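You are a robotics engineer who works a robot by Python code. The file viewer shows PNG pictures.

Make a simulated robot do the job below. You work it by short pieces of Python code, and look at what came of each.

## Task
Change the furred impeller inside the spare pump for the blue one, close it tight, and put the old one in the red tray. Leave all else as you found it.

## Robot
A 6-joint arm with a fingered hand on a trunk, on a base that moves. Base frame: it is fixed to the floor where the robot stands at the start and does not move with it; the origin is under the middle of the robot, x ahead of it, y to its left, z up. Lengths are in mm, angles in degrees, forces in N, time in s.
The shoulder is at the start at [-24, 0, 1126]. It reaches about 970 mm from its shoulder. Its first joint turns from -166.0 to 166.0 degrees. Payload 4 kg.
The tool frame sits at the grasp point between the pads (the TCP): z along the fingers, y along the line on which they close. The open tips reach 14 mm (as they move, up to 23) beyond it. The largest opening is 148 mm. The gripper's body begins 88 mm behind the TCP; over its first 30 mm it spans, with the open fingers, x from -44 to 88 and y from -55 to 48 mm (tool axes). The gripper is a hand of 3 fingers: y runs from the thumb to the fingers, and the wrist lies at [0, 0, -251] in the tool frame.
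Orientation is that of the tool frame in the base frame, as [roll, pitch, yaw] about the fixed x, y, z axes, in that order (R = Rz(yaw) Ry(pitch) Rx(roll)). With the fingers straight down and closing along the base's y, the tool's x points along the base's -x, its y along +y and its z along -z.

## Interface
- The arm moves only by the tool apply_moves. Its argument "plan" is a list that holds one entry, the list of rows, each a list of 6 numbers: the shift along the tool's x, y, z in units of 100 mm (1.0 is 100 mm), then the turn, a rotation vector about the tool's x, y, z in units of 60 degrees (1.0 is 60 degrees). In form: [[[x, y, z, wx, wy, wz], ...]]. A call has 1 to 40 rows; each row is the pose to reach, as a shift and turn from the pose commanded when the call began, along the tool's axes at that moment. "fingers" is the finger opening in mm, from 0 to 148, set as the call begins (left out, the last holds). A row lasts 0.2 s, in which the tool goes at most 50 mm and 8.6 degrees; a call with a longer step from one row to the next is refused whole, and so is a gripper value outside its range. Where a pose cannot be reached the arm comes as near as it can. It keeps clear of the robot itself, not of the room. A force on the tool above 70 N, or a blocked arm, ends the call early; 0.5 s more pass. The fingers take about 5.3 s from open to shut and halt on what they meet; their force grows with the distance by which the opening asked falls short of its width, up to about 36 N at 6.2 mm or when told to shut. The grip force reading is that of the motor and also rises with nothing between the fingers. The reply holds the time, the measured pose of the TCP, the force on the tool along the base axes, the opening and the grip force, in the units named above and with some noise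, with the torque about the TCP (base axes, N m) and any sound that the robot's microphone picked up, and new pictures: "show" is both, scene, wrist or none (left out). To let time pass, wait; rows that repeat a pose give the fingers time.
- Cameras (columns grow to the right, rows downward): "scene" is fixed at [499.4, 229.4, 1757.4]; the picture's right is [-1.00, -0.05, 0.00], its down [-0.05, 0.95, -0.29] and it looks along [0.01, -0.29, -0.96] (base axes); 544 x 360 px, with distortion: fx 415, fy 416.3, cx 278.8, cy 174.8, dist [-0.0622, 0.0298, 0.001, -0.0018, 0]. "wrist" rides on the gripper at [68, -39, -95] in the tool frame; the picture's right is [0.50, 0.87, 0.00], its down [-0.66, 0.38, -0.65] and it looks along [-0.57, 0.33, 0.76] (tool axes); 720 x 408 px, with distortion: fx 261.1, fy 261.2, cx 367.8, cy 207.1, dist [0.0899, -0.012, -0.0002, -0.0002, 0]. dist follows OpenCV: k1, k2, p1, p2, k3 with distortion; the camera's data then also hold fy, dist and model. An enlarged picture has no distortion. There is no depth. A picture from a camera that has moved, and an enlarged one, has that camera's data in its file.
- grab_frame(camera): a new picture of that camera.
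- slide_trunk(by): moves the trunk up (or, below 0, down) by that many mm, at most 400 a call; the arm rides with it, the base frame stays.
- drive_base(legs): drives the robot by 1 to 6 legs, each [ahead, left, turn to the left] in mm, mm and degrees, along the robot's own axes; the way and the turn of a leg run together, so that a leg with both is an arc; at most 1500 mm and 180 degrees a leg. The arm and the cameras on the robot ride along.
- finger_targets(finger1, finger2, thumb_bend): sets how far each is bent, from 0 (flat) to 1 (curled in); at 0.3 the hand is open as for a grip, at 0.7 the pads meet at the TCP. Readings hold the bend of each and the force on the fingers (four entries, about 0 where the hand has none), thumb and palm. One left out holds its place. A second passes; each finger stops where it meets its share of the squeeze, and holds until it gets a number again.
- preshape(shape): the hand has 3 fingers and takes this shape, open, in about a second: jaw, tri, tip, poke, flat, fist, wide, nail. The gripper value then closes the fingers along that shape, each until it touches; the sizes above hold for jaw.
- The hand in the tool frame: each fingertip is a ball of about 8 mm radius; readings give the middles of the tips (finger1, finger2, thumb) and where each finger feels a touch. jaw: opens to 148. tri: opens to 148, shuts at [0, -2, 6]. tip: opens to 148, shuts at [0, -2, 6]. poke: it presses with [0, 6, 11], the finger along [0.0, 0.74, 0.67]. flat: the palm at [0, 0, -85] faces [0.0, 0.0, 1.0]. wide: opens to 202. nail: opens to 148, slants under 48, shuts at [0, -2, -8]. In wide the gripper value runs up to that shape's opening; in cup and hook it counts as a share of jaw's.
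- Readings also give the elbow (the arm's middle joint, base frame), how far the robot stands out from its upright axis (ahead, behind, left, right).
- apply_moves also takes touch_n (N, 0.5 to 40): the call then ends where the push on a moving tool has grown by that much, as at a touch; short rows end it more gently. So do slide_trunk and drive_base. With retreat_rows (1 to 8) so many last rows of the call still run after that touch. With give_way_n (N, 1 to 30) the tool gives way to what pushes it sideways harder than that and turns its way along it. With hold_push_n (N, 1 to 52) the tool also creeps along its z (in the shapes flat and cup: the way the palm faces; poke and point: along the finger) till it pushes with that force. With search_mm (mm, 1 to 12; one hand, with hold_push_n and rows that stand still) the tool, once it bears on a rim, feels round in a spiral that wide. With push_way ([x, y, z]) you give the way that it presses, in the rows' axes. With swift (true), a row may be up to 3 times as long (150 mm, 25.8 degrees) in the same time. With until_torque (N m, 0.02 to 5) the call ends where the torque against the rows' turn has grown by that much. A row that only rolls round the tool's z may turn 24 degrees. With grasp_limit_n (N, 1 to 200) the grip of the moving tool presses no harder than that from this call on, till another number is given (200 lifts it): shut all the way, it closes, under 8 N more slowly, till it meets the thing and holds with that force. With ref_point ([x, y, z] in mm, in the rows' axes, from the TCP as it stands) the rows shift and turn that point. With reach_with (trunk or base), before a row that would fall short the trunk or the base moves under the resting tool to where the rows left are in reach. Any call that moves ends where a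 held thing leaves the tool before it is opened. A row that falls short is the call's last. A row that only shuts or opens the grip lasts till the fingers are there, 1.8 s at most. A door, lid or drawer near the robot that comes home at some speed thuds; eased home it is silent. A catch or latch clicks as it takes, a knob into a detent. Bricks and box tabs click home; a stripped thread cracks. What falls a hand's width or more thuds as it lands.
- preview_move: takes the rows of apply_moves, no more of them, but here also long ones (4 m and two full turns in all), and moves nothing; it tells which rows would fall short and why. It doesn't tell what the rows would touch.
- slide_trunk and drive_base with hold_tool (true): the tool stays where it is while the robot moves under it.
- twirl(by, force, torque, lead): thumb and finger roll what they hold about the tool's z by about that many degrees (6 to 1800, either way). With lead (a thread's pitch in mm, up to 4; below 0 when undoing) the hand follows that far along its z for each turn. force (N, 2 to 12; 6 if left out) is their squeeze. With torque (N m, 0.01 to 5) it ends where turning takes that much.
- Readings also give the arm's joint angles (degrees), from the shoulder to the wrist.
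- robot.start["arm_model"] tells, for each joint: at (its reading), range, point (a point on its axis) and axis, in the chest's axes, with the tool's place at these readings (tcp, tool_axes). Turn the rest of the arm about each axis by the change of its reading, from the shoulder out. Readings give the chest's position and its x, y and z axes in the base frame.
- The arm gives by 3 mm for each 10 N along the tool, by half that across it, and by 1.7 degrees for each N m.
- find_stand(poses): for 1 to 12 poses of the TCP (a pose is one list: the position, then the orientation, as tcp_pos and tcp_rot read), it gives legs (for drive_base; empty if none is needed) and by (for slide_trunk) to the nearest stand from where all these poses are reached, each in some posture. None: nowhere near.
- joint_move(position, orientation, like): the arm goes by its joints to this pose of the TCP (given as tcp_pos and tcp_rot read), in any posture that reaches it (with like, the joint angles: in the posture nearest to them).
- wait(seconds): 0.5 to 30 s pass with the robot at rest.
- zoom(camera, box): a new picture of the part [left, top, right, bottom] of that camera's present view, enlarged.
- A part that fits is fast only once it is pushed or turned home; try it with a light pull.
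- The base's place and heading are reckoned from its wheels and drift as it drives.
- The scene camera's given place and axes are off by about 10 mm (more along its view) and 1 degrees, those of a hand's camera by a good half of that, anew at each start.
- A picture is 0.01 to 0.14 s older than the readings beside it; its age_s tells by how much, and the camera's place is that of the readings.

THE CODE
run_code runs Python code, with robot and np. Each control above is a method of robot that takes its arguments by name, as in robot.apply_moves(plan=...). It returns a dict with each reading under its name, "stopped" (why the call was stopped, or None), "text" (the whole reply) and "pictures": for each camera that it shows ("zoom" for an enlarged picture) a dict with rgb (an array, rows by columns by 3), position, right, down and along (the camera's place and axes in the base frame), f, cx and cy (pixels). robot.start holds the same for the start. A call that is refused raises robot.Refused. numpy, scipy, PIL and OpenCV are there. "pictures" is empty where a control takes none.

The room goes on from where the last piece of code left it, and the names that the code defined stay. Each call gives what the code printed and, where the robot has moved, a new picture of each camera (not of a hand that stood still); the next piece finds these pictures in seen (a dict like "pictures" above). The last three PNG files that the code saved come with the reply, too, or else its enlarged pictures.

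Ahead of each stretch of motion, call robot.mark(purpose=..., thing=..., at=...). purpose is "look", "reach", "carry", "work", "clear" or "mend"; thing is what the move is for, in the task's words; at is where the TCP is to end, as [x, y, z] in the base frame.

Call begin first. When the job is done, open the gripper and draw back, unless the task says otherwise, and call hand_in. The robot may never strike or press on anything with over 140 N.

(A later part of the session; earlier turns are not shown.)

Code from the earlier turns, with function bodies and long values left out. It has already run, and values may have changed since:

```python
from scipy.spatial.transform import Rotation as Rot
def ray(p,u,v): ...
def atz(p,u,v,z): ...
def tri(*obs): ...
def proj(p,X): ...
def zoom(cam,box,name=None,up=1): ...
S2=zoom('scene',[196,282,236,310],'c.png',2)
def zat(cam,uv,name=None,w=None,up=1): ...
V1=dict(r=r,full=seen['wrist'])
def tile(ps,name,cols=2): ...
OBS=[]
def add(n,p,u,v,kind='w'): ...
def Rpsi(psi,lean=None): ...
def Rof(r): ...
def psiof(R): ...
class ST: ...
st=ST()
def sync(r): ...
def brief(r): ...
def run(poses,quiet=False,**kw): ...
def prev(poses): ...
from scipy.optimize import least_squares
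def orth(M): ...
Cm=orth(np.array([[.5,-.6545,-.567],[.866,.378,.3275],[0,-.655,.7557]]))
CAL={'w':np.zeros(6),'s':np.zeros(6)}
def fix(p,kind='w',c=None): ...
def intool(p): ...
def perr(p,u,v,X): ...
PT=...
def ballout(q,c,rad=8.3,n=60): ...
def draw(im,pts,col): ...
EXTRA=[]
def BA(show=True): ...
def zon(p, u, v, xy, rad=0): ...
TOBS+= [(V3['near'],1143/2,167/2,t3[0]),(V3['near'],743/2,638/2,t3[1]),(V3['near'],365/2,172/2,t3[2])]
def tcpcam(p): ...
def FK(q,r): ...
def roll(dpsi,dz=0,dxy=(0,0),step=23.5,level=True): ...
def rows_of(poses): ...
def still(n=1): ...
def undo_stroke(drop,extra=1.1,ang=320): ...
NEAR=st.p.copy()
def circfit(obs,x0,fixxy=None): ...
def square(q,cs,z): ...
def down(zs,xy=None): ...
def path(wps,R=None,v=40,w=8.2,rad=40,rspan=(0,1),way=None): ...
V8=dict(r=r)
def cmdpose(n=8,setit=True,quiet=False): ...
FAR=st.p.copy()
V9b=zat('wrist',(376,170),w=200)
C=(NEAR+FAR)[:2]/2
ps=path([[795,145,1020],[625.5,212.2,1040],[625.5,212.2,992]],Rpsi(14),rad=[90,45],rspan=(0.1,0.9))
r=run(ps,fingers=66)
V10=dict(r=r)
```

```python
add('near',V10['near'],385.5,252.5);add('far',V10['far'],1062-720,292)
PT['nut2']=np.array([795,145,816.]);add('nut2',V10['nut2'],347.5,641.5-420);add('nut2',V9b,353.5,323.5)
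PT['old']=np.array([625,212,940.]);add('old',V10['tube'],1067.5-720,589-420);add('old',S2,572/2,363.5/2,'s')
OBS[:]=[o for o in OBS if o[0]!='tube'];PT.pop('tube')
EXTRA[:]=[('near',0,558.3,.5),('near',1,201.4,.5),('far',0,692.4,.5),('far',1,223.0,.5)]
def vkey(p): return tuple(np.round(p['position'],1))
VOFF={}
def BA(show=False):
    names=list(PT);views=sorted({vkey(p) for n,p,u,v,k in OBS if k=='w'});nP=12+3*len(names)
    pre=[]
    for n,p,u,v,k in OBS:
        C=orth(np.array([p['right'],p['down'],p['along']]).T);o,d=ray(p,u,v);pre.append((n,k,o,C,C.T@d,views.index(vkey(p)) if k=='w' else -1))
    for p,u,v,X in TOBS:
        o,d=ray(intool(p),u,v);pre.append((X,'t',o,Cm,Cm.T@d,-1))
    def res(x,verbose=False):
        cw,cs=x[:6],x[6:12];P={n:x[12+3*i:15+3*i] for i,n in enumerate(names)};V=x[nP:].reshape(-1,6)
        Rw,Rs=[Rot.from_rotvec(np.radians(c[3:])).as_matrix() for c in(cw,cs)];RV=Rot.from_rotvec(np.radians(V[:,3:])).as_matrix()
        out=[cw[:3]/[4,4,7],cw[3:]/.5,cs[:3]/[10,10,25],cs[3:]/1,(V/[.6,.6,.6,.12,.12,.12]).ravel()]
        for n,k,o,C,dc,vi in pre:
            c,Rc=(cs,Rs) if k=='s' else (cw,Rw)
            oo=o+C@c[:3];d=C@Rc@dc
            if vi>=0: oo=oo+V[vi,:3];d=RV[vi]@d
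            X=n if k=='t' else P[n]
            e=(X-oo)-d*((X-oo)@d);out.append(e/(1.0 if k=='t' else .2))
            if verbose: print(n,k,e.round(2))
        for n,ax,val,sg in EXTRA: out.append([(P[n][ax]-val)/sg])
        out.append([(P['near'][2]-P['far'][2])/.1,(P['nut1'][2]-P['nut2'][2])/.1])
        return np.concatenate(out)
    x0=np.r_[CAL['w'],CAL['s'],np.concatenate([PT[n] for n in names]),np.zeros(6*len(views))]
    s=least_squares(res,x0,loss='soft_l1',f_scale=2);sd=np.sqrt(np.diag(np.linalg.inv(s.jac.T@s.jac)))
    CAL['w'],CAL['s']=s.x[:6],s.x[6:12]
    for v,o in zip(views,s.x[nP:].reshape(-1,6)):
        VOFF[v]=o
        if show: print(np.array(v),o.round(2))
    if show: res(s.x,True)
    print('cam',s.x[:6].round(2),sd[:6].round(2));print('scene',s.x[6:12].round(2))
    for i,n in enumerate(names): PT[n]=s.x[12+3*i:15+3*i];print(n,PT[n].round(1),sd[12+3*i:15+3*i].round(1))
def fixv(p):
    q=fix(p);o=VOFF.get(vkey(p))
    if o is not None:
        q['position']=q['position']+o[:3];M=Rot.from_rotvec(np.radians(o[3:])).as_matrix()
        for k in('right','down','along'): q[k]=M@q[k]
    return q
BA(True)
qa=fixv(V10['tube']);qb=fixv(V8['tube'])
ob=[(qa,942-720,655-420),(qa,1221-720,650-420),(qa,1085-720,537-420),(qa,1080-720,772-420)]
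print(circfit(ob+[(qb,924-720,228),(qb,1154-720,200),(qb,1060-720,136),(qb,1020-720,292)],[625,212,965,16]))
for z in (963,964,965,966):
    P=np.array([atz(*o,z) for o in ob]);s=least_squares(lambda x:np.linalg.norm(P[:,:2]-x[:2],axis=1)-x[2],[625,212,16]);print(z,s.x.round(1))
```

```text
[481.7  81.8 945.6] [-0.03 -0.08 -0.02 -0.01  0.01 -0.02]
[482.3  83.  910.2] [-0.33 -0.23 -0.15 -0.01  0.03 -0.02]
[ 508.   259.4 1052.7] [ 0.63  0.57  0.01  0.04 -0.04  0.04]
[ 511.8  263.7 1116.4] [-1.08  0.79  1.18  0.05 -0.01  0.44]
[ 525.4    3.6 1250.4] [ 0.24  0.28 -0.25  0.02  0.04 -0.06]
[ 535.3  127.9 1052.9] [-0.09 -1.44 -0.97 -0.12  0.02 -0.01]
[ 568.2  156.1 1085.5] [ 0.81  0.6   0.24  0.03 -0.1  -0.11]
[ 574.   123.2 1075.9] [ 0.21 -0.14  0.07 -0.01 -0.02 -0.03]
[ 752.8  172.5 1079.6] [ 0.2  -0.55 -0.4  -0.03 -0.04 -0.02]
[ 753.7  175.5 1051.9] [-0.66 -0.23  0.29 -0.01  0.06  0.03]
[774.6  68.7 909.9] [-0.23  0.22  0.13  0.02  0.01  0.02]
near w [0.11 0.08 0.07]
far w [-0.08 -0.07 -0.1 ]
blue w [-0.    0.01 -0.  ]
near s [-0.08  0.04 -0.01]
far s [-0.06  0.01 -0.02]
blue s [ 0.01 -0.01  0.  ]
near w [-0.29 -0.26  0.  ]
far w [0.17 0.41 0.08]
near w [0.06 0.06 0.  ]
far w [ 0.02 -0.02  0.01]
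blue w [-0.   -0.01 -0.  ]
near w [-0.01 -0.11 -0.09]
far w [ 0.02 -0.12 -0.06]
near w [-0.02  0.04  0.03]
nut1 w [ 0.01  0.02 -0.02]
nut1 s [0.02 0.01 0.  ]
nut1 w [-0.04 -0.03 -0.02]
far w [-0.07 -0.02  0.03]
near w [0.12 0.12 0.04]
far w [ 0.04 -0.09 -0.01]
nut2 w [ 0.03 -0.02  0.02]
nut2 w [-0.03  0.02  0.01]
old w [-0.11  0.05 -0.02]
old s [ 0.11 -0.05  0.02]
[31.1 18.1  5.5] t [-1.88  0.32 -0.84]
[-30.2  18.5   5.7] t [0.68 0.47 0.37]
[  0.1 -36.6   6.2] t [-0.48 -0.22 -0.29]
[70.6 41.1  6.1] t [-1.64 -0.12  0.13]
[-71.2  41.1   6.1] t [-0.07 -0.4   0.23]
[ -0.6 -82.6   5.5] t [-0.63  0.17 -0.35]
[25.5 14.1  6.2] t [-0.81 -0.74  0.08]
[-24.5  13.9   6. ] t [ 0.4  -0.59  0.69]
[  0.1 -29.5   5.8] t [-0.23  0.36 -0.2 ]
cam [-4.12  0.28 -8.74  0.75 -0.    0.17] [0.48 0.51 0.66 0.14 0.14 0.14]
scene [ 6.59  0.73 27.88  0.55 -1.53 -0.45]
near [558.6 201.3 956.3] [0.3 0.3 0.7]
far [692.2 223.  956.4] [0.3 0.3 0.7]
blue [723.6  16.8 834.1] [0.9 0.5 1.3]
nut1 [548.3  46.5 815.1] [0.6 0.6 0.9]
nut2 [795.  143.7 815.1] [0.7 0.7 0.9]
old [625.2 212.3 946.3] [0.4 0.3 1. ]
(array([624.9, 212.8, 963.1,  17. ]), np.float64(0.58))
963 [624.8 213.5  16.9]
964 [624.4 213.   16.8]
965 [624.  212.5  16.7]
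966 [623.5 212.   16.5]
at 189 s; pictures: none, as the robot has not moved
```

```python
r=run(path([[624.7,212.9,960]],v=14),quiet=True)
r=run(still(),fingers=0,grasp_limit_n=18)
def coverpics():
    return [zat('wrist',(470,75),w=130),zat('wrist',(322,250),w=100)]
V11=coverpics()
robot.mark(purpose='carry',thing='cover of the spare pump',at=[590,385,824])
r=run(path([[625.2,212.4,990]],v=5),touch_n=10)
V12=coverpics()
tile(V11+V12,'a.png')
```

```text
time_s: 191.7 | tcp_pos: [624.4, 212.3, 959.1] | tcp_rot: [-180.0, 0.1, -165.6] | ft_force: [0.7, -1.8, -0.6] | torque: [-0.02, -0.02, 0.02] | gripper_width: 43.4 | grasp_force: 17.8 | bend: [0.59, 0.59, 0.58] | finger forces: [15.3, 15.7, 0.1, 0.1, 16.1, 0.0] | fingertips: [[24.6, 12.8, 5.5], [-25.0, 13.8, 5.6], [0.8, -28.1, 4.8]] | joint angles: [5.8, 18.2, 0.0, 113.5, 1.2, 40.7, -101.8] | psi 14.4
   >> mean force: [0.06, -0.18, 0.13]
   >> touch: [[20.0, 11.8, 4.5], [-20.6, 10.3, 5.0], [0.7, -24.5, 4.8]]
   >> joints allow a turn about the tool's z of: [270.0, -70.0]
time_s: 193.8 | tcp_pos: [625.1, 212.3, 990.7] | tcp_rot: [-180.0, 0.2, -165.9] | ft_force: [0.2, 0.4, -1.1] | torque: [0.02, -0.01, -0.03] | gripper_width: 43.3 | grasp_force: 18.0 | bend: [0.59, 0.59, 0.58] | finger forces: [15.7, 16.5, 0.0, 0.0, 15.6, 0.1] | fingertips: [[24.6, 12.8, 5.5], [-25.0, 13.8, 5.6], [0.8, -28.1, 4.8]] | joint angles: [5.9, 15.1, 0.0, 112.0, 1.2, 45.3, -101.8] | psi 14.1
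   >> touch: [[20.3, 12.5, 5.0], [-20.8, 11.2, 4.6], [0.7, -24.2, 4.9]]
   >> joints allow a turn about the tool's z of: [270.0, -70.0]
tile 720 420 [(411, 720, 3), (411, 720, 3), (411, 720, 3), (411, 720, 3)]
at 194 s; pictures: scene, wrist, a.png
```

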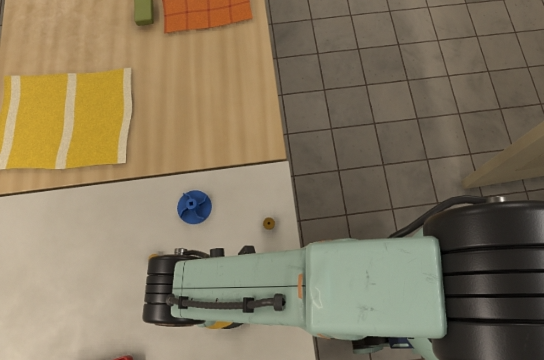

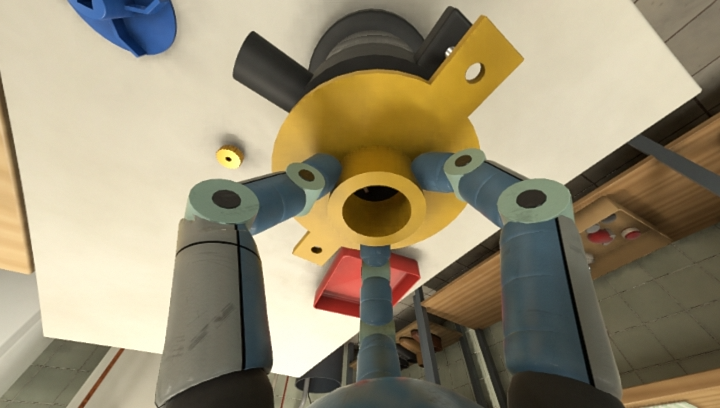

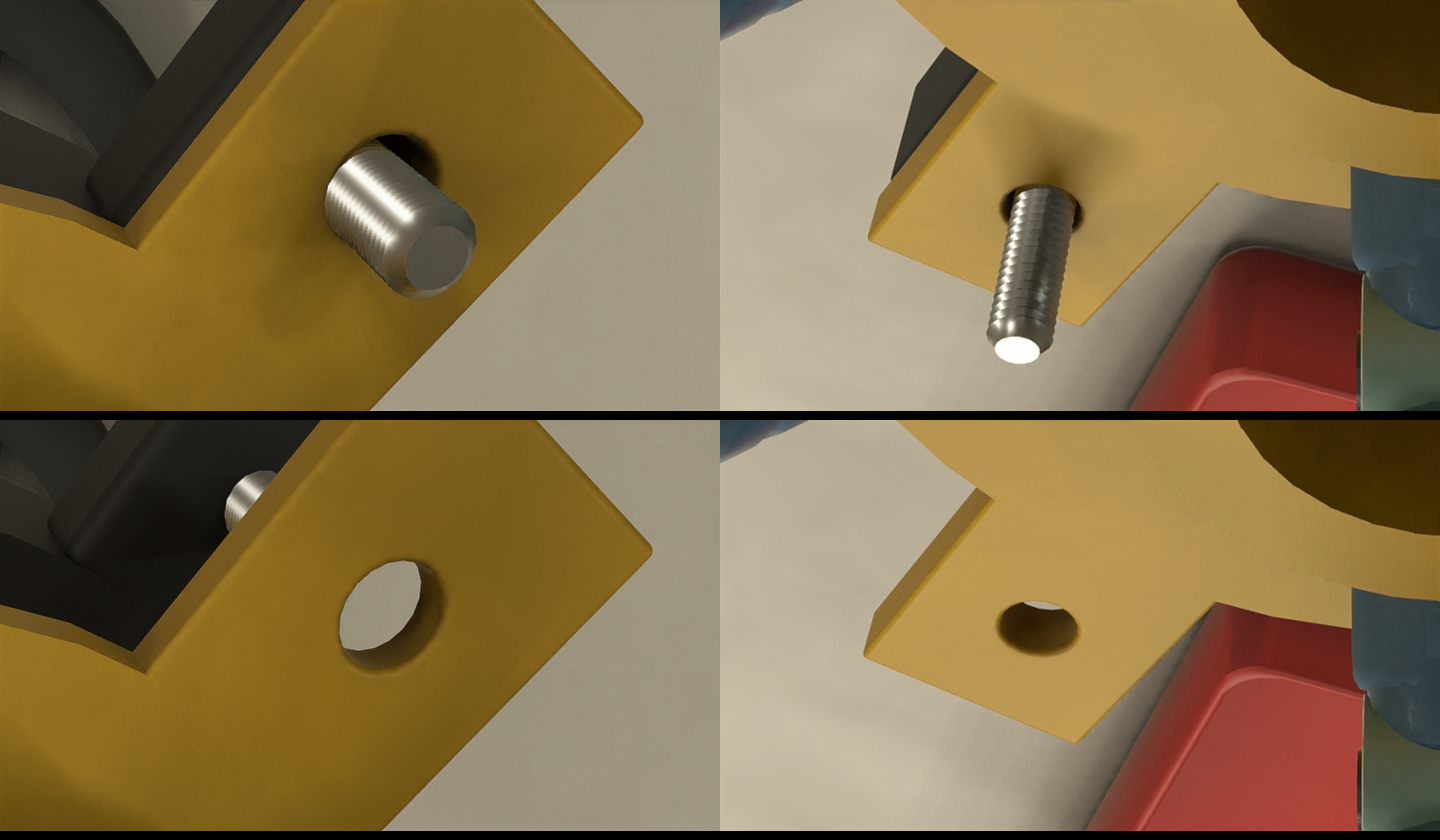

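```python
add('near',V11[0],437,258);add('far',V11[1],1017-720,350)
q=fix(seen['wrist'])
for uv in [(701,92),(633,0),(620,147),(430,293),(300,377)]: print('table edge',atz(q,*uv,800).round())
qv=fixv(V1['tray'])
TR=[tri((qv,1000-720,510-420),(q,340,275)),tri((qv,1313-720,588-420),(q,421,279)),tri((qv,856-720,752-420),(q,313,307))]
print(TR)
for uv in [(1000,510),(1313,588),(1128,808),(856,752)]: print('tray',atz(qv,uv[0]-720,uv[1]-420,826).round())
for uv in [(993,452),(1289,524)]: print('tray foot',atz(qv,uv[0]-720,uv[1]-420,800).round())
```

```text
table edge [407. 456. 800.]
table edge [430. 324. 800.]
table edge [475. 469. 800.]
table edge [819. 567. 800.]
table edge [1362.  638.  800.]
[(array([768.7, 292.3, 909.1]), [10.5, 10.5]), (array([761.9, 453.1, 849.8]), [1.0, 1.0]), (array([972.5, 399.5, 832.1]), [0.1, 0.1])]
tray [823. 346. 826.]
tray [776. 478. 826.]
tray [932. 535. 826.]
tray [979. 405. 826.]
tray foot [818. 342. 800.]
tray foot [771. 467. 800.]
at 194 s; pictures: none, as the robot has not moved
```

```python
robot.mark(purpose='carry',thing='cover of the spare pump',at=[605,385,823])
ps=path([st.p+[0,0,20],[605,385,1010],[605,385,840]],rad=[20,45])
prev(ps)
r=run(ps)
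assert not r['stopped']
r=run(down([836,832]+list(np.arange(829,815,-1.5))),touch_n=3)
V13=coverpics();tile(V13,'a.png')
V13s=zat('scene',(216,296),'b.png',w=110,up=2)
```

```text
every row is in reach
fingertips at the last pose, as now bent (base frame): [[578.0, 393.0, 835.0], [626.0, 404.0, 835.0], [612.0, 358.0, 835.0]]
time_s: 196.4 | tcp_pos: [603.1, 386.3, 840.1] | tcp_rot: [-180.0, 0.1, -165.9] | ft_force: [0.1, 0.6, -1.2] | torque: [0.02, -0.01, 0.01] | gripper_width: 43.4 | grasp_force: 18.1 | bend: [0.6, 0.59, 0.58] | finger forces: [15.9, 16.9, 0.0, 0.1, 15.9, 0.1] | fingertips: [[24.6, 12.8, 5.5], [-25.0, 13.8, 5.6], [0.8, -28.1, 4.8]] | joint angles: [-15.9, 34.8, 0.0, 110.1, -4.3, 27.9, -75.5] | psi 14.1
   >> touch: [[19.2, 12.0, 5.1], [-21.3, 11.4, 5.5], [0.9, -23.8, 4.5]]
   >> joints allow a turn about the tool's z of: [240.0, -90.0]
time_s: 198.8 | tcp_pos: [605.0, 384.0, 822.7] | tcp_rot: [-180.0, 0.2, -165.9] | ft_force: [-0.1, 0.0, 1.1] | torque: [-0.01, 0.0, 0.0] | gripper_width: 43.2 | grasp_force: 18.0 | bend: [0.6, 0.59, 0.58] | finger forces: [17.2, 17.0, 0.0, 0.0, 16.3, 0.0] | fingertips: [[24.6, 12.8, 5.5], [-25.6, 14.9, 4.5], [0.8, -28.1, 4.8]] | joint angles: [-15.7, 37.1, 0.0, 109.6, -4.6, 26.0, -75.5] | psi 14.1
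   >> touch: [[20.7, 11.5, 5.0], [-21.1, 12.5, 5.1], [0.9, -23.3, 5.2]]
   >> joints allow a turn about the tool's z of: [240.0, -90.0]
   >> stopped in row 10: the force on the tool changed by as much as was asked; the commanded pose now lies on the row's line, as far along as the tool got
tile 720 420 [(411, 720, 3), (411, 720, 3)]
at 199 s; pictures: scene, wrist, a.png, b.png
```

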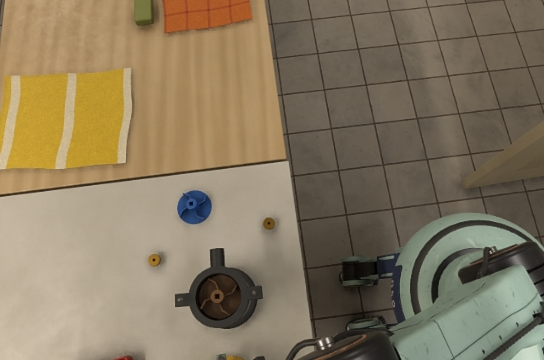

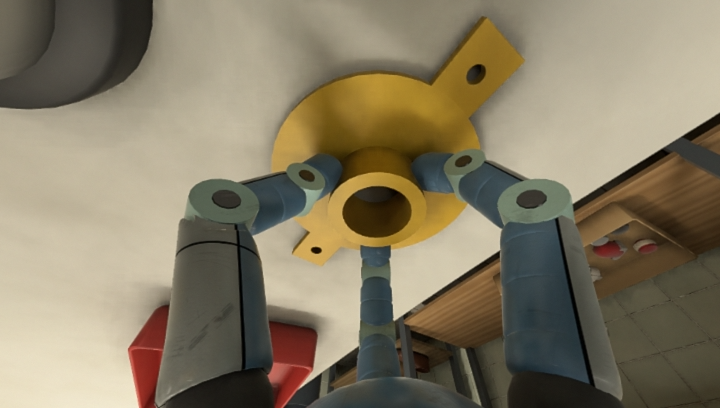

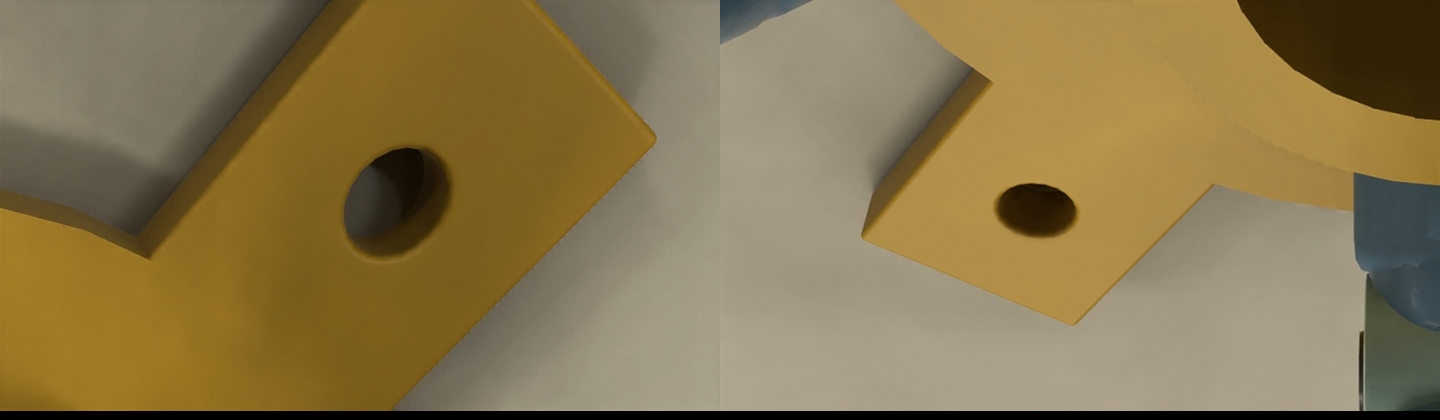

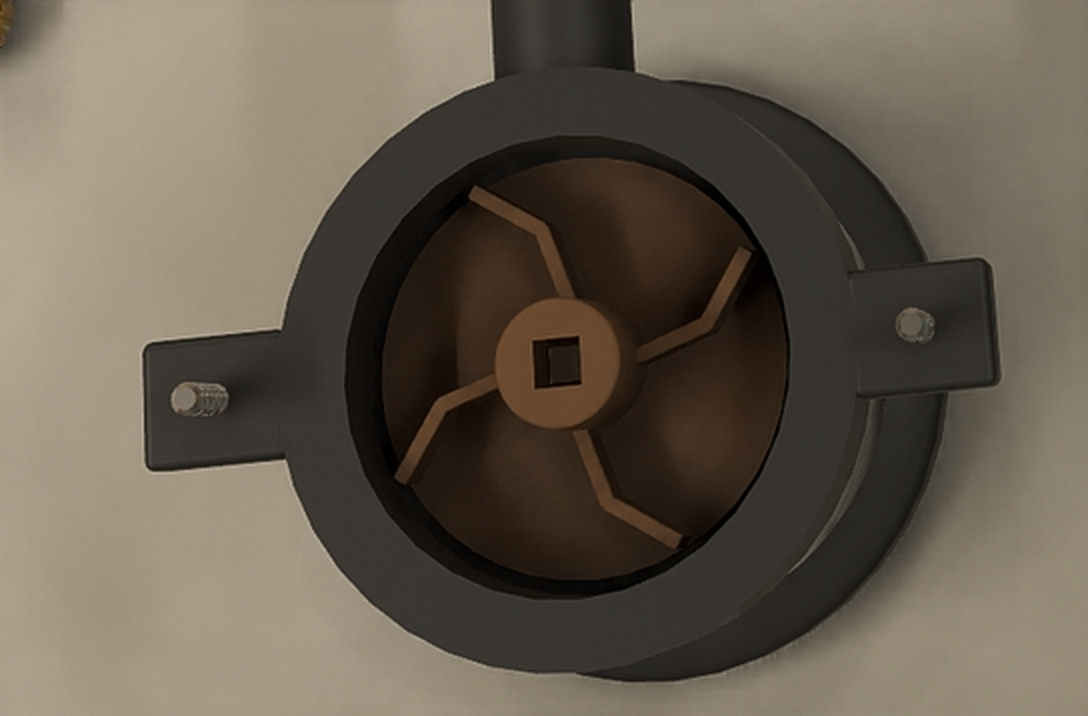

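```python
cmdpose();COV=st.p.copy();COVR=st.R.copy()
add('near',V13s,911/2,324/2,'s');add('far',V13s,184/2,399/2,'s');add('old',V13s,557/2,362.5/2,'s')
robot.mark(purpose='clear',thing='cover of the spare pump',at=[605,385,860])
r=run(still(),fingers=60,quiet=True)
V14=coverpics()
robot.mark(purpose='reach',thing='furred impeller',at=[625.3,212.2,944])
ps=path([[605,385,1015],[625.3,212.2,1025],[625.3,212.2,978]],Rpsi(14),rad=[80,45])
r=run(ps)
V15=dict(r=r);V15['old']=zat('wrist',(374,165),'a.png',w=200,up=2)
print(proj(fix(V15['old']),PT['old'])*2)
for P,R in [([851,415,836],Rpsi(14)),([851,415,1000],Rpsi(14)),([860,422,836],Rpsi(14))]:
    prev([(np.array([625,212,1000.]),R),(np.array([760,330,980.]),R),(np.array(P,float),R)])
```

```text
cmd [604.86 384.76 822.13] [ 1.7998e+02  1.0000e-02 -1.6596e+02] rms 0.3 8
time_s: 202.9 | tcp_pos: [625.8, 211.0, 979.4] | tcp_rot: [179.9, 0.1, -165.9] | ft_force: [0.0, -0.8, -0.5] | torque: [0.01, -0.01, 0.0] | gripper_width: 61.1 | grasp_force: 0.0 | bend: [0.54, 0.54, 0.53] | finger forces: [0.0, 0.0, 0.0, 0.1, 0.1, 0.0] | fingertips: [[33.5, 19.0, 5.4], [-33.2, 19.5, 5.6], [0.1, -38.2, 5.9]] | joint angles: [6.0, 16.5, 0.0, 112.2, 1.2, 43.8, -102.0] | psi 14.1
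   >> joints allow a turn about the tool's z of: [270.0, -70.0]
[736.88487297 449.76331332]
every row is in reach
fingertips at the last pose, as now bent (base frame): [[814.0, 426.0, 830.0], [878.0, 442.0, 830.0], [860.0, 378.0, 830.0]]
every row is in reach
fingertips at the last pose, as now bent (base frame): [[814.0, 426.0, 994.0], [878.0, 442.0, 994.0], [860.0, 378.0, 994.0]]
would fall short: row 3 (row 3: the arm is stretched; short by 5.0 mm and 0.0 degrees; no clear posture reaches the last pose from here; it does with the base 100.0 mm ahead and 0.0 to the left; it does with the tool turned by [4.0, -15.0, 0.0] degrees about the base axes; with reach_with the robot looks for a place from which the rows are in reach)
fingertips at the last pose, as now bent (base frame): [[823.0, 433.0, 830.0], [887.0, 449.0, 830.0], [869.0, 385.0, 830.0]]
at 203 s; pictures: scene, wrist, a.png
```

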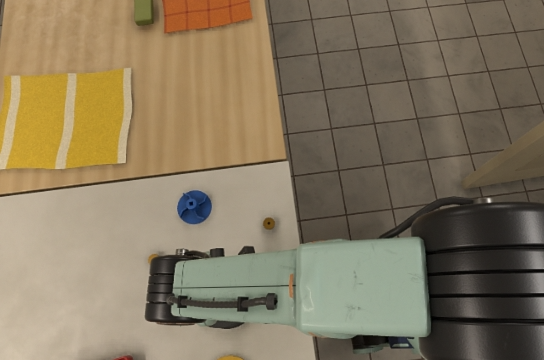

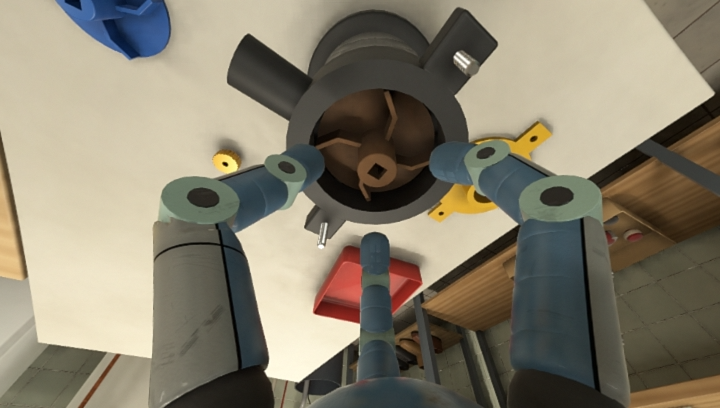

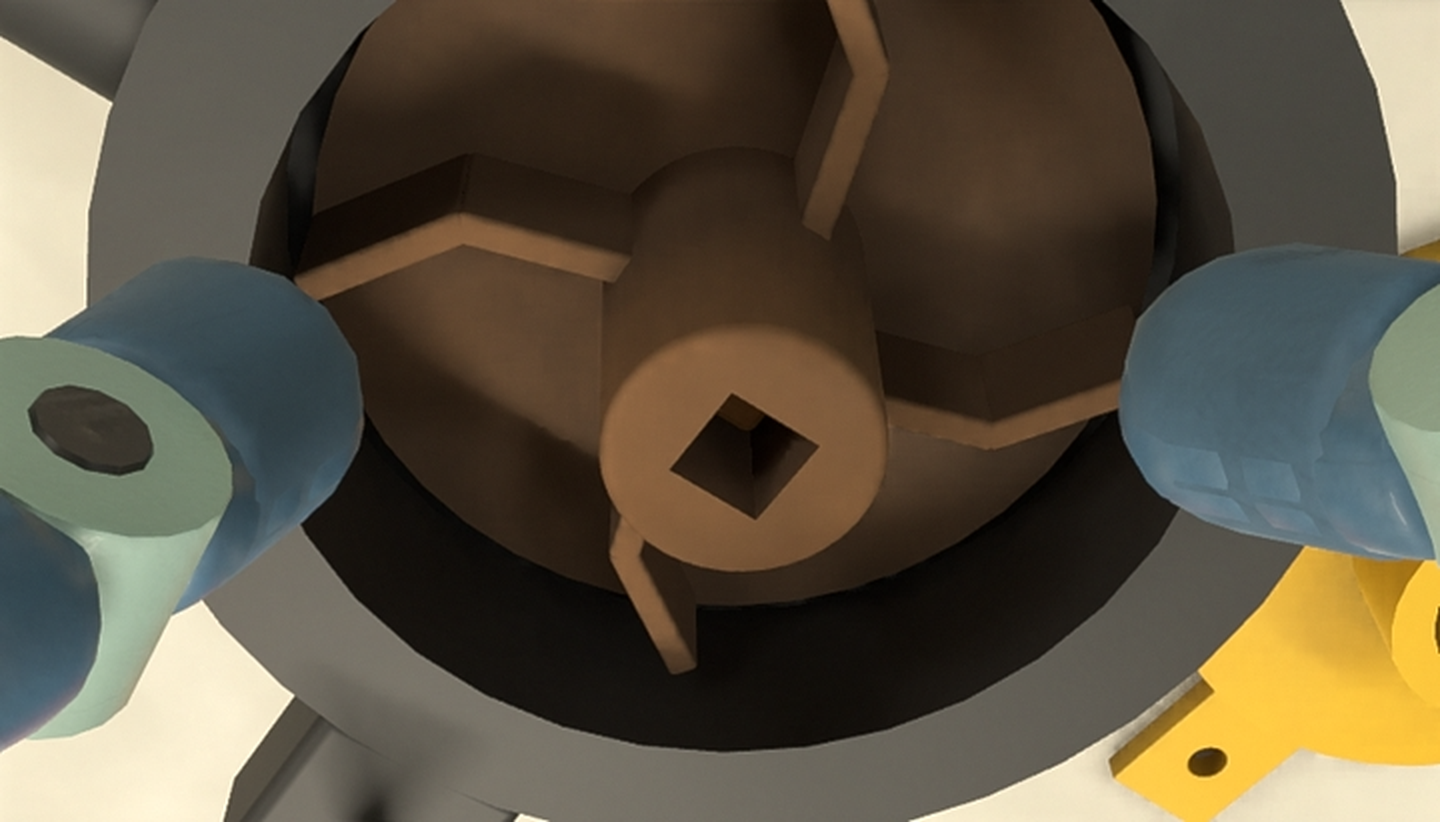

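```python
add('old',V15['old'],744/2,457.5/2)
print(square(fix(V15['old']),[(733/2,393/2),(819/2,446/2),(755/2,520/2),(669/2,469/2)],946.5))
r=run(path([[625.3,212.3,943]],v=9),fingers=38)
Va=zat('wrist',(376,200),w=120)
r=run(still(),fingers=0,grasp_limit_n=18)
V16=zat('wrist',(376,200),w=120)
OLDGRIP=st.p.copy()
robot.mark(purpose='carry',thing='furred impeller',at=[850,416,833])
r=run(path([st.p+[0,0,34]],v=5),touch_n=14)
V17=zat('wrist',(376,200),w=120)
tile([Va,V16,V17],'a.png')
```

```text
(array([625.3, 213.1, 946.5]), 'side', np.float64(8.85), 'ang', np.float64(9.0))
time_s: 204.6 | tcp_pos: [625.6, 212.8, 942.6] | tcp_rot: [-180.0, 0.1, -165.9] | ft_force: [0.1, 0.1, 0.6] | torque: [-0.01, -0.03, -0.01] | gripper_width: 37.8 | grasp_force: 0.1 | bend: [0.58, 0.58, 0.6] | finger forces: [0.0, 0.1, 0.1, 0.1, 0.1, 0.0] | fingertips: [[25.9, 15.4, 6.7], [-26.4, 14.7, 7.0], [-0.2, -27.6, 6.0]] | joint angles: [5.7, 20.1, 0.0, 113.7, 1.3, 38.6, -101.9] | psi 14.1
   >> joints allow a turn about the tool's z of: [270.0, -70.0]
time_s: 206.0 | tcp_pos: [625.6, 212.8, 942.6] | tcp_rot: [-180.0, 0.2, -165.9] | ft_force: [0.4, -0.1, 0.4] | torque: [0.02, 0.07, -0.05] | gripper_width: 18.6 | grasp_force: 12.8 | bend: [0.65, 0.65, 0.65] | finger forces: [12.3, 11.8, 0.0, 0.0, 12.2, 0.0] | fingertips: [[14.3, 8.2, 6.6], [-15.5, 8.1, 5.6], [-0.2, -16.9, 5.6]] | joint angles: [5.7, 20.1, 0.0, 113.7, 1.3, 38.6, -101.9] | psi 14.1
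   >> mean force: [-0.01, -0.06, 0.58]
   >> touch: [[9.6, 5.9, 6.0], [-10.0, 5.7, 5.3], [-0.4, -12.6, 5.7]]
   >> joints allow a turn about the tool's z of: [270.0, -70.0]
time_s: 208.1 | tcp_pos: [624.7, 212.8, 976.7] | tcp_rot: [-180.0, 0.2, -165.9] | ft_force: [0.6, 0.0, 0.7] | torque: [0.05, 0.04, -0.02] | gripper_width: 18.9 | grasp_force: 12.8 | bend: [0.65, 0.65, 0.65] | finger forces: [11.9, 11.0, 0.1, 0.0, 12.2, 0.1] | fingertips: [[15.0, 8.2, 5.5], [-15.1, 9.0, 5.0], [-0.2, -16.9, 5.6]] | joint angles: [5.7, 16.4, 0.0, 112.6, 1.2, 43.4, -101.7] | psi 14.1
   >> touch: [[10.2, 4.9, 6.0], [-10.2, 5.7, 5.5], [-0.5, -12.7, 5.1]]
   >> joints allow a turn about the tool's z of: [270.0, -70.0]
tile 720 420 [(411, 720, 3), (411, 720, 3), (411, 720, 3)]
at 208 s; pictures: scene, wrist, a.png
```

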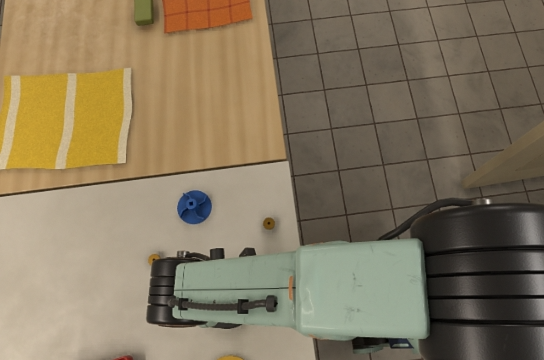

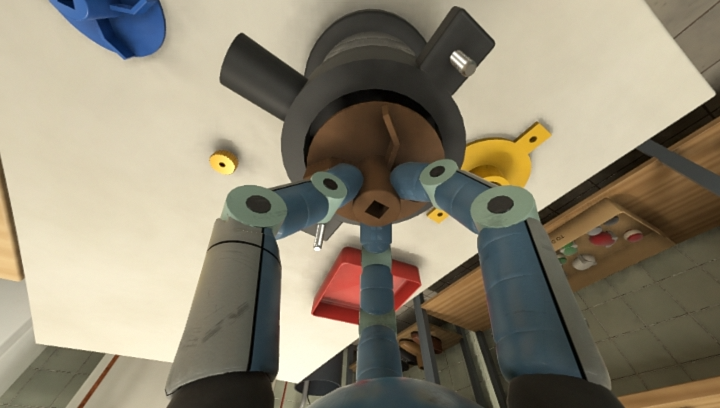

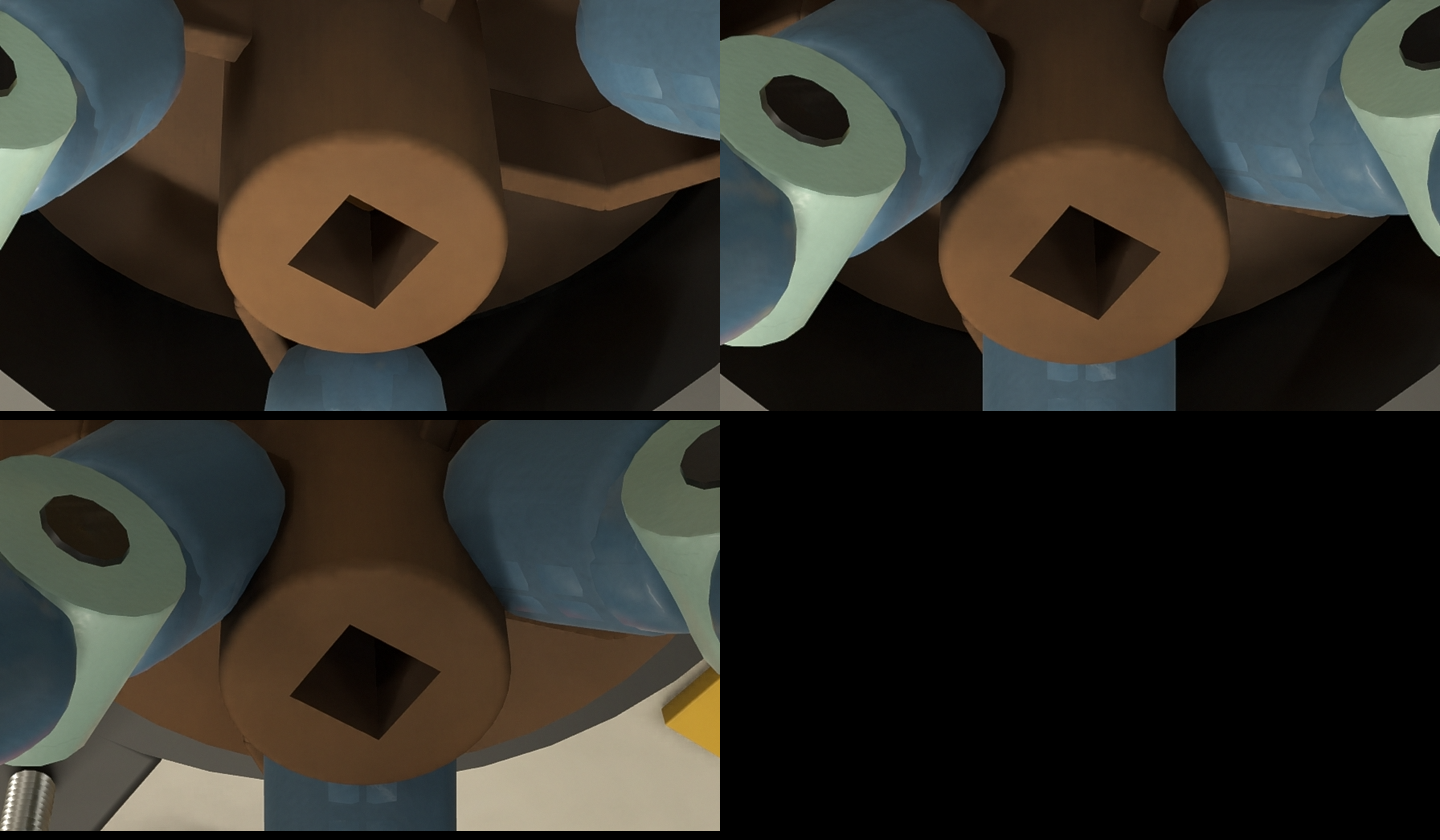

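```python
ps=path([st.p+[0,0,33],[849,416,1005],[849,416,880]],rad=[22,80])
prev(ps)
r=run(ps)
V18=dict(r=r);V18['all']=zoom('wrist',[130,20,620,300],'a.png',2)
V18['s']=zat('scene',(218,296),'b.png',w=60,up=2)
```

```text
every row is in reach
fingertips at the last pose, as now bent (base frame): [[832.0, 420.0, 874.0], [861.0, 428.0, 875.0], [853.0, 400.0, 874.0]]
time_s: 211.2 | tcp_pos: [849.9, 416.0, 881.1] | tcp_rot: [-180.0, 0.1, -165.9] | ft_force: [0.1, -0.7, -0.5] | torque: [0.02, 0.0, 0.04] | gripper_width: 20.0 | grasp_force: 18.2 | bend: [0.66, 0.66, 0.64] | finger forces: [17.0, 15.7, 0.0, 0.0, 17.3, 0.0] | fingertips: [[13.3, 8.4, 5.2], [-14.7, 7.2, 4.4], [-0.2, -15.6, 4.9]] | joint angles: [-9.9, 67.4, 0.0, 30.5, -1.3, 74.6, -85.0] | psi 14.1
   >> touch: [[10.2, 4.7, 5.5], [-9.8, 5.3, 5.1], [0.4, -12.3, 5.3]]
   >> joints allow a turn about the tool's z of: [250.0, -80.0]
at 211 s; pictures: scene, wrist, a.png, b.png
```

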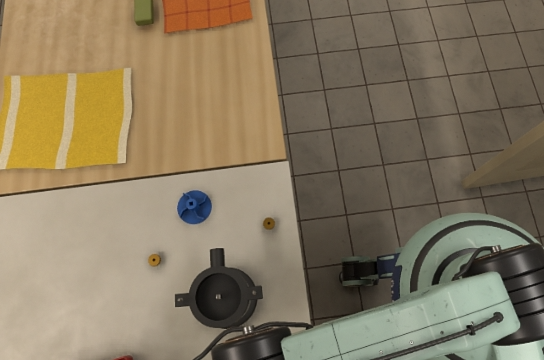

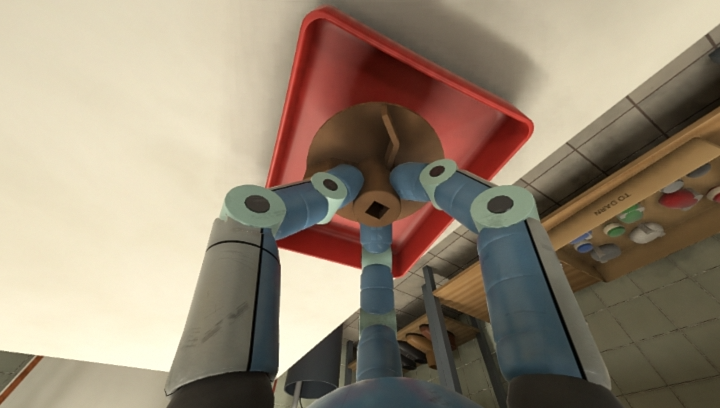

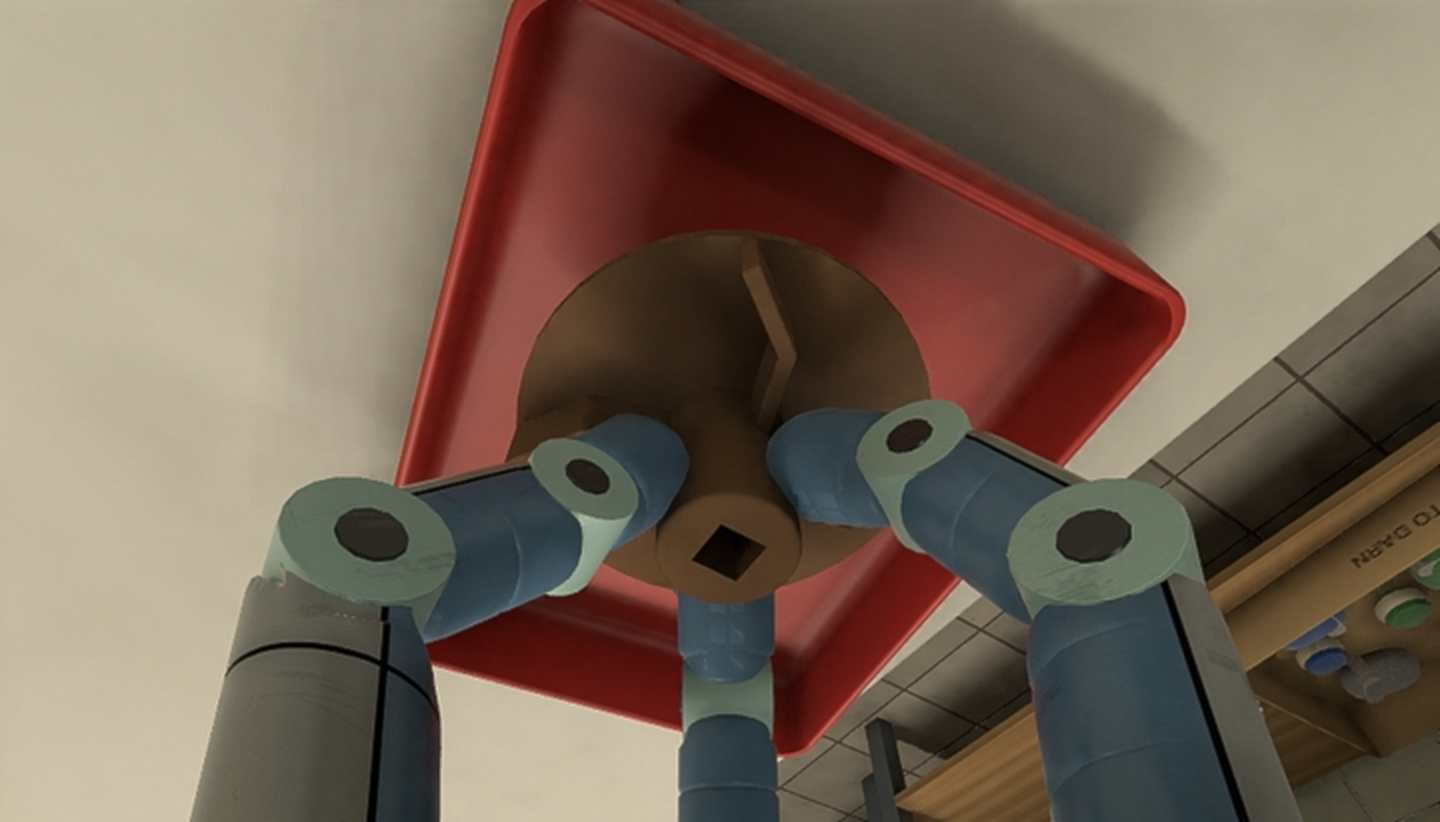

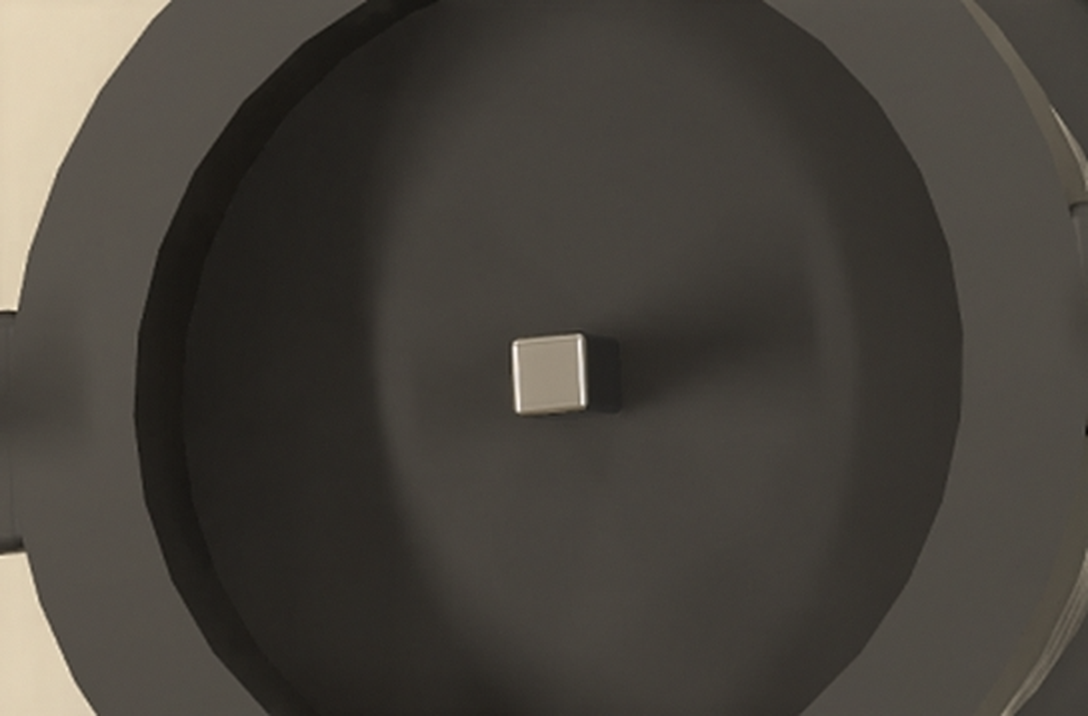

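```python
q=fix(V18['all'])
print(tri((qv,1309-720,590-420),(q,1182/2,318/2)),tri((qv,1126-720,805-420),(q,795/2,753/2)))
for z in (826,832):
  for a,b in [((590,5),(1150,295)),((505,120),(415,470)),((1160,340),(1070,450))]:
    A,B_=atz(q,a[0]/2,a[1]/2,z)[:2],atz(q,b[0]/2,b[1]/2,z)[:2];d=(B_-A)/np.linalg.norm(B_-A);e=st.p[:2]-A
    print(z,'rim distance',round(abs(d[0]*e[1]-d[1]*e[0]),1))
print('shaft',square(fix(V18['s'],'s'),[(510/2,338/2),(585/2,332/2),(589/2,410/2),(514/2,416/2)],933))
```

```text
(array([773.4, 469.6, 833.5]), [0.0, 0.0]) (array([924. , 523.2, 833.4]), [0.2, 0.2])
826 rim distance 52.7
826 rim distance 57.2
826 rim distance 83.6
832 rim distance 53.5
832 rim distance 56.5
832 rim distance 79.0
shaft (array([625.2, 212.3, 933. ]), 'side', np.float64(7.75), 'ang', np.float64(8.7))
at 211 s; pictures: none, as the robot has not moved
```

```python
r=run(path([[849,417,842]],v=16),quiet=True)
r=run(down(list(np.arange(839,826,-1.5))),touch_n=3)
V19=zoom('wrist',[130,20,620,300],'a.png',2)
```

```text
time_s: 214.3 | tcp_pos: [848.1, 417.1, 834.1] | tcp_rot: [-180.0, 0.2, -165.9] | ft_force: [0.0, 0.0, 0.0] | torque: [0.0, -0.01, -0.02] | gripper_width: 20.3 | grasp_force: 16.5 | bend: [0.66, 0.65, 0.64] | finger forces: [15.0, 13.7, 0.0, 0.0, 16.0, 0.0] | fingertips: [[13.4, 8.2, 5.4], [-15.6, 8.2, 4.3], [-0.6, -16.9, 5.0]] | joint angles: [-10.0, 71.4, 0.0, 30.1, -1.4, 71.0, -84.8] | psi 14.1
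   >> touch: [[10.0, 5.6, 5.1], [-10.3, 7.1, 4.8], [0.0, -12.2, 6.3]]
   >> joints allow a turn about the tool's z of: [250.0, -80.0]
   >> stopped in row 7: the force on the tool changed by as much as was asked; the commanded pose now lies on the row's line, as far along as the tool got
at 214 s; pictures: scene, wrist, a.png
```

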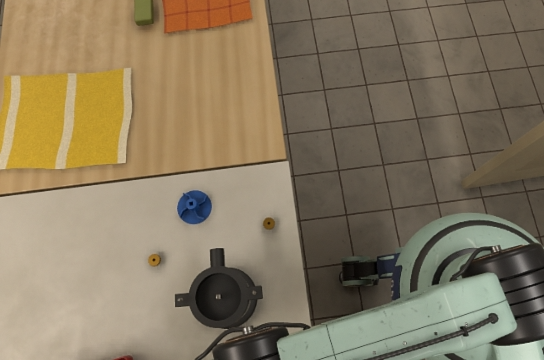

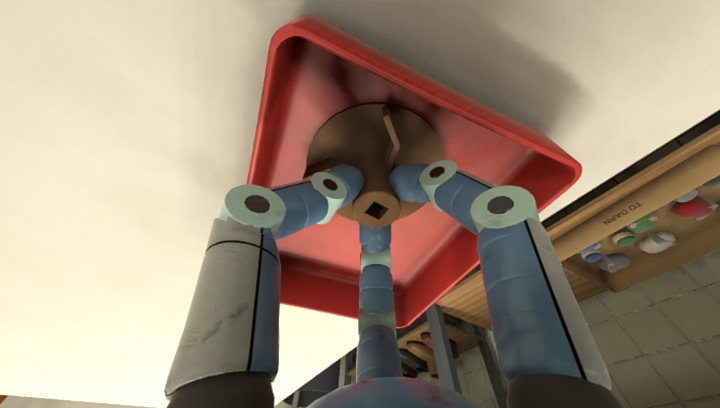

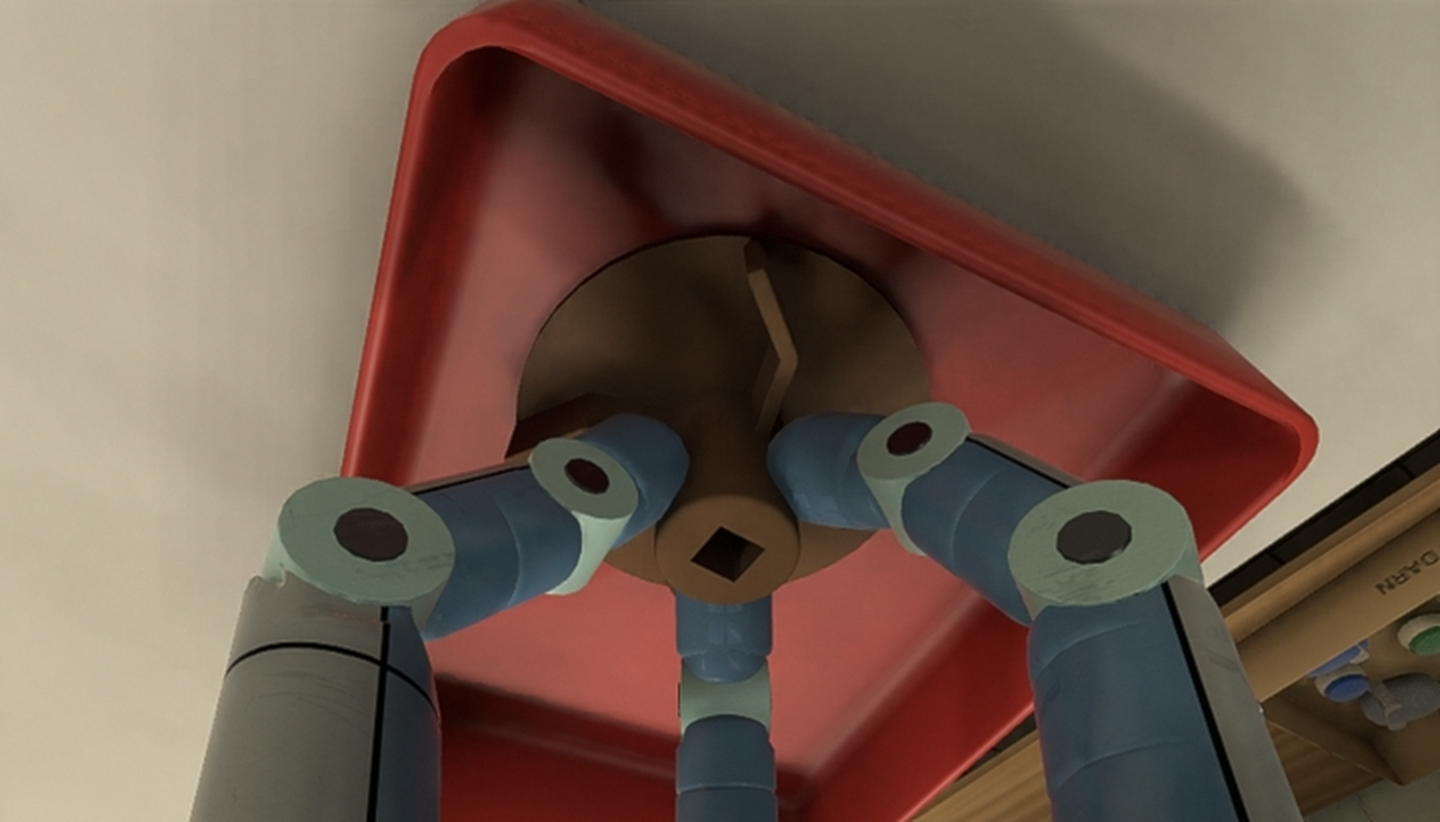

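```python
cmdpose()
robot.mark(purpose='clear',thing='furred impeller',at=[849,417,880])
r=run(still(),fingers=40,quiet=True)
robot.mark(purpose='reach',thing='blue impeller',at=[723.5,17,831])
ps=path([[849,417,960],[723.5,17,960],[723.5,17,866]],Rpsi(22.9),rad=[85,75],rspan=(.1,.9))
r=run(ps)
V20=zat('wrist',(374,165),'a.png',w=200,up=2)
print(proj(fix(V20),PT['blue'])*2)
```

```text
cmd [848.88 417.13 833.65] [ 1.7999e+02  3.0000e-02 -1.6595e+02] rms 0.25 8
time_s: 219.7 | tcp_pos: [722.1, 17.9, 867.0] | tcp_rot: [-179.8, 0.1, -157.3] | ft_force: [-0.8, 0.6, 0.5] | torque: [0.03, 0.02, 0.02] | gripper_width: 39.2 | grasp_force: 0.0 | bend: [0.59, 0.59, 0.6] | finger forces: [0.1, 0.0, 0.0, 0.0, 0.1, 0.0] | fingertips: [[24.8, 13.3, 6.3], [-24.3, 14.1, 6.0], [0.2, -27.6, 6.6]] | joint angles: [26.0, 42.3, 0.0, 87.6, 4.8, 43.3, -132.8] | psi 22.7
   >> joints allow a turn about the tool's z of: [300.0, -40.0]
[711.08719595 440.14610136]
at 220 s; pictures: scene, wrist, a.png
```

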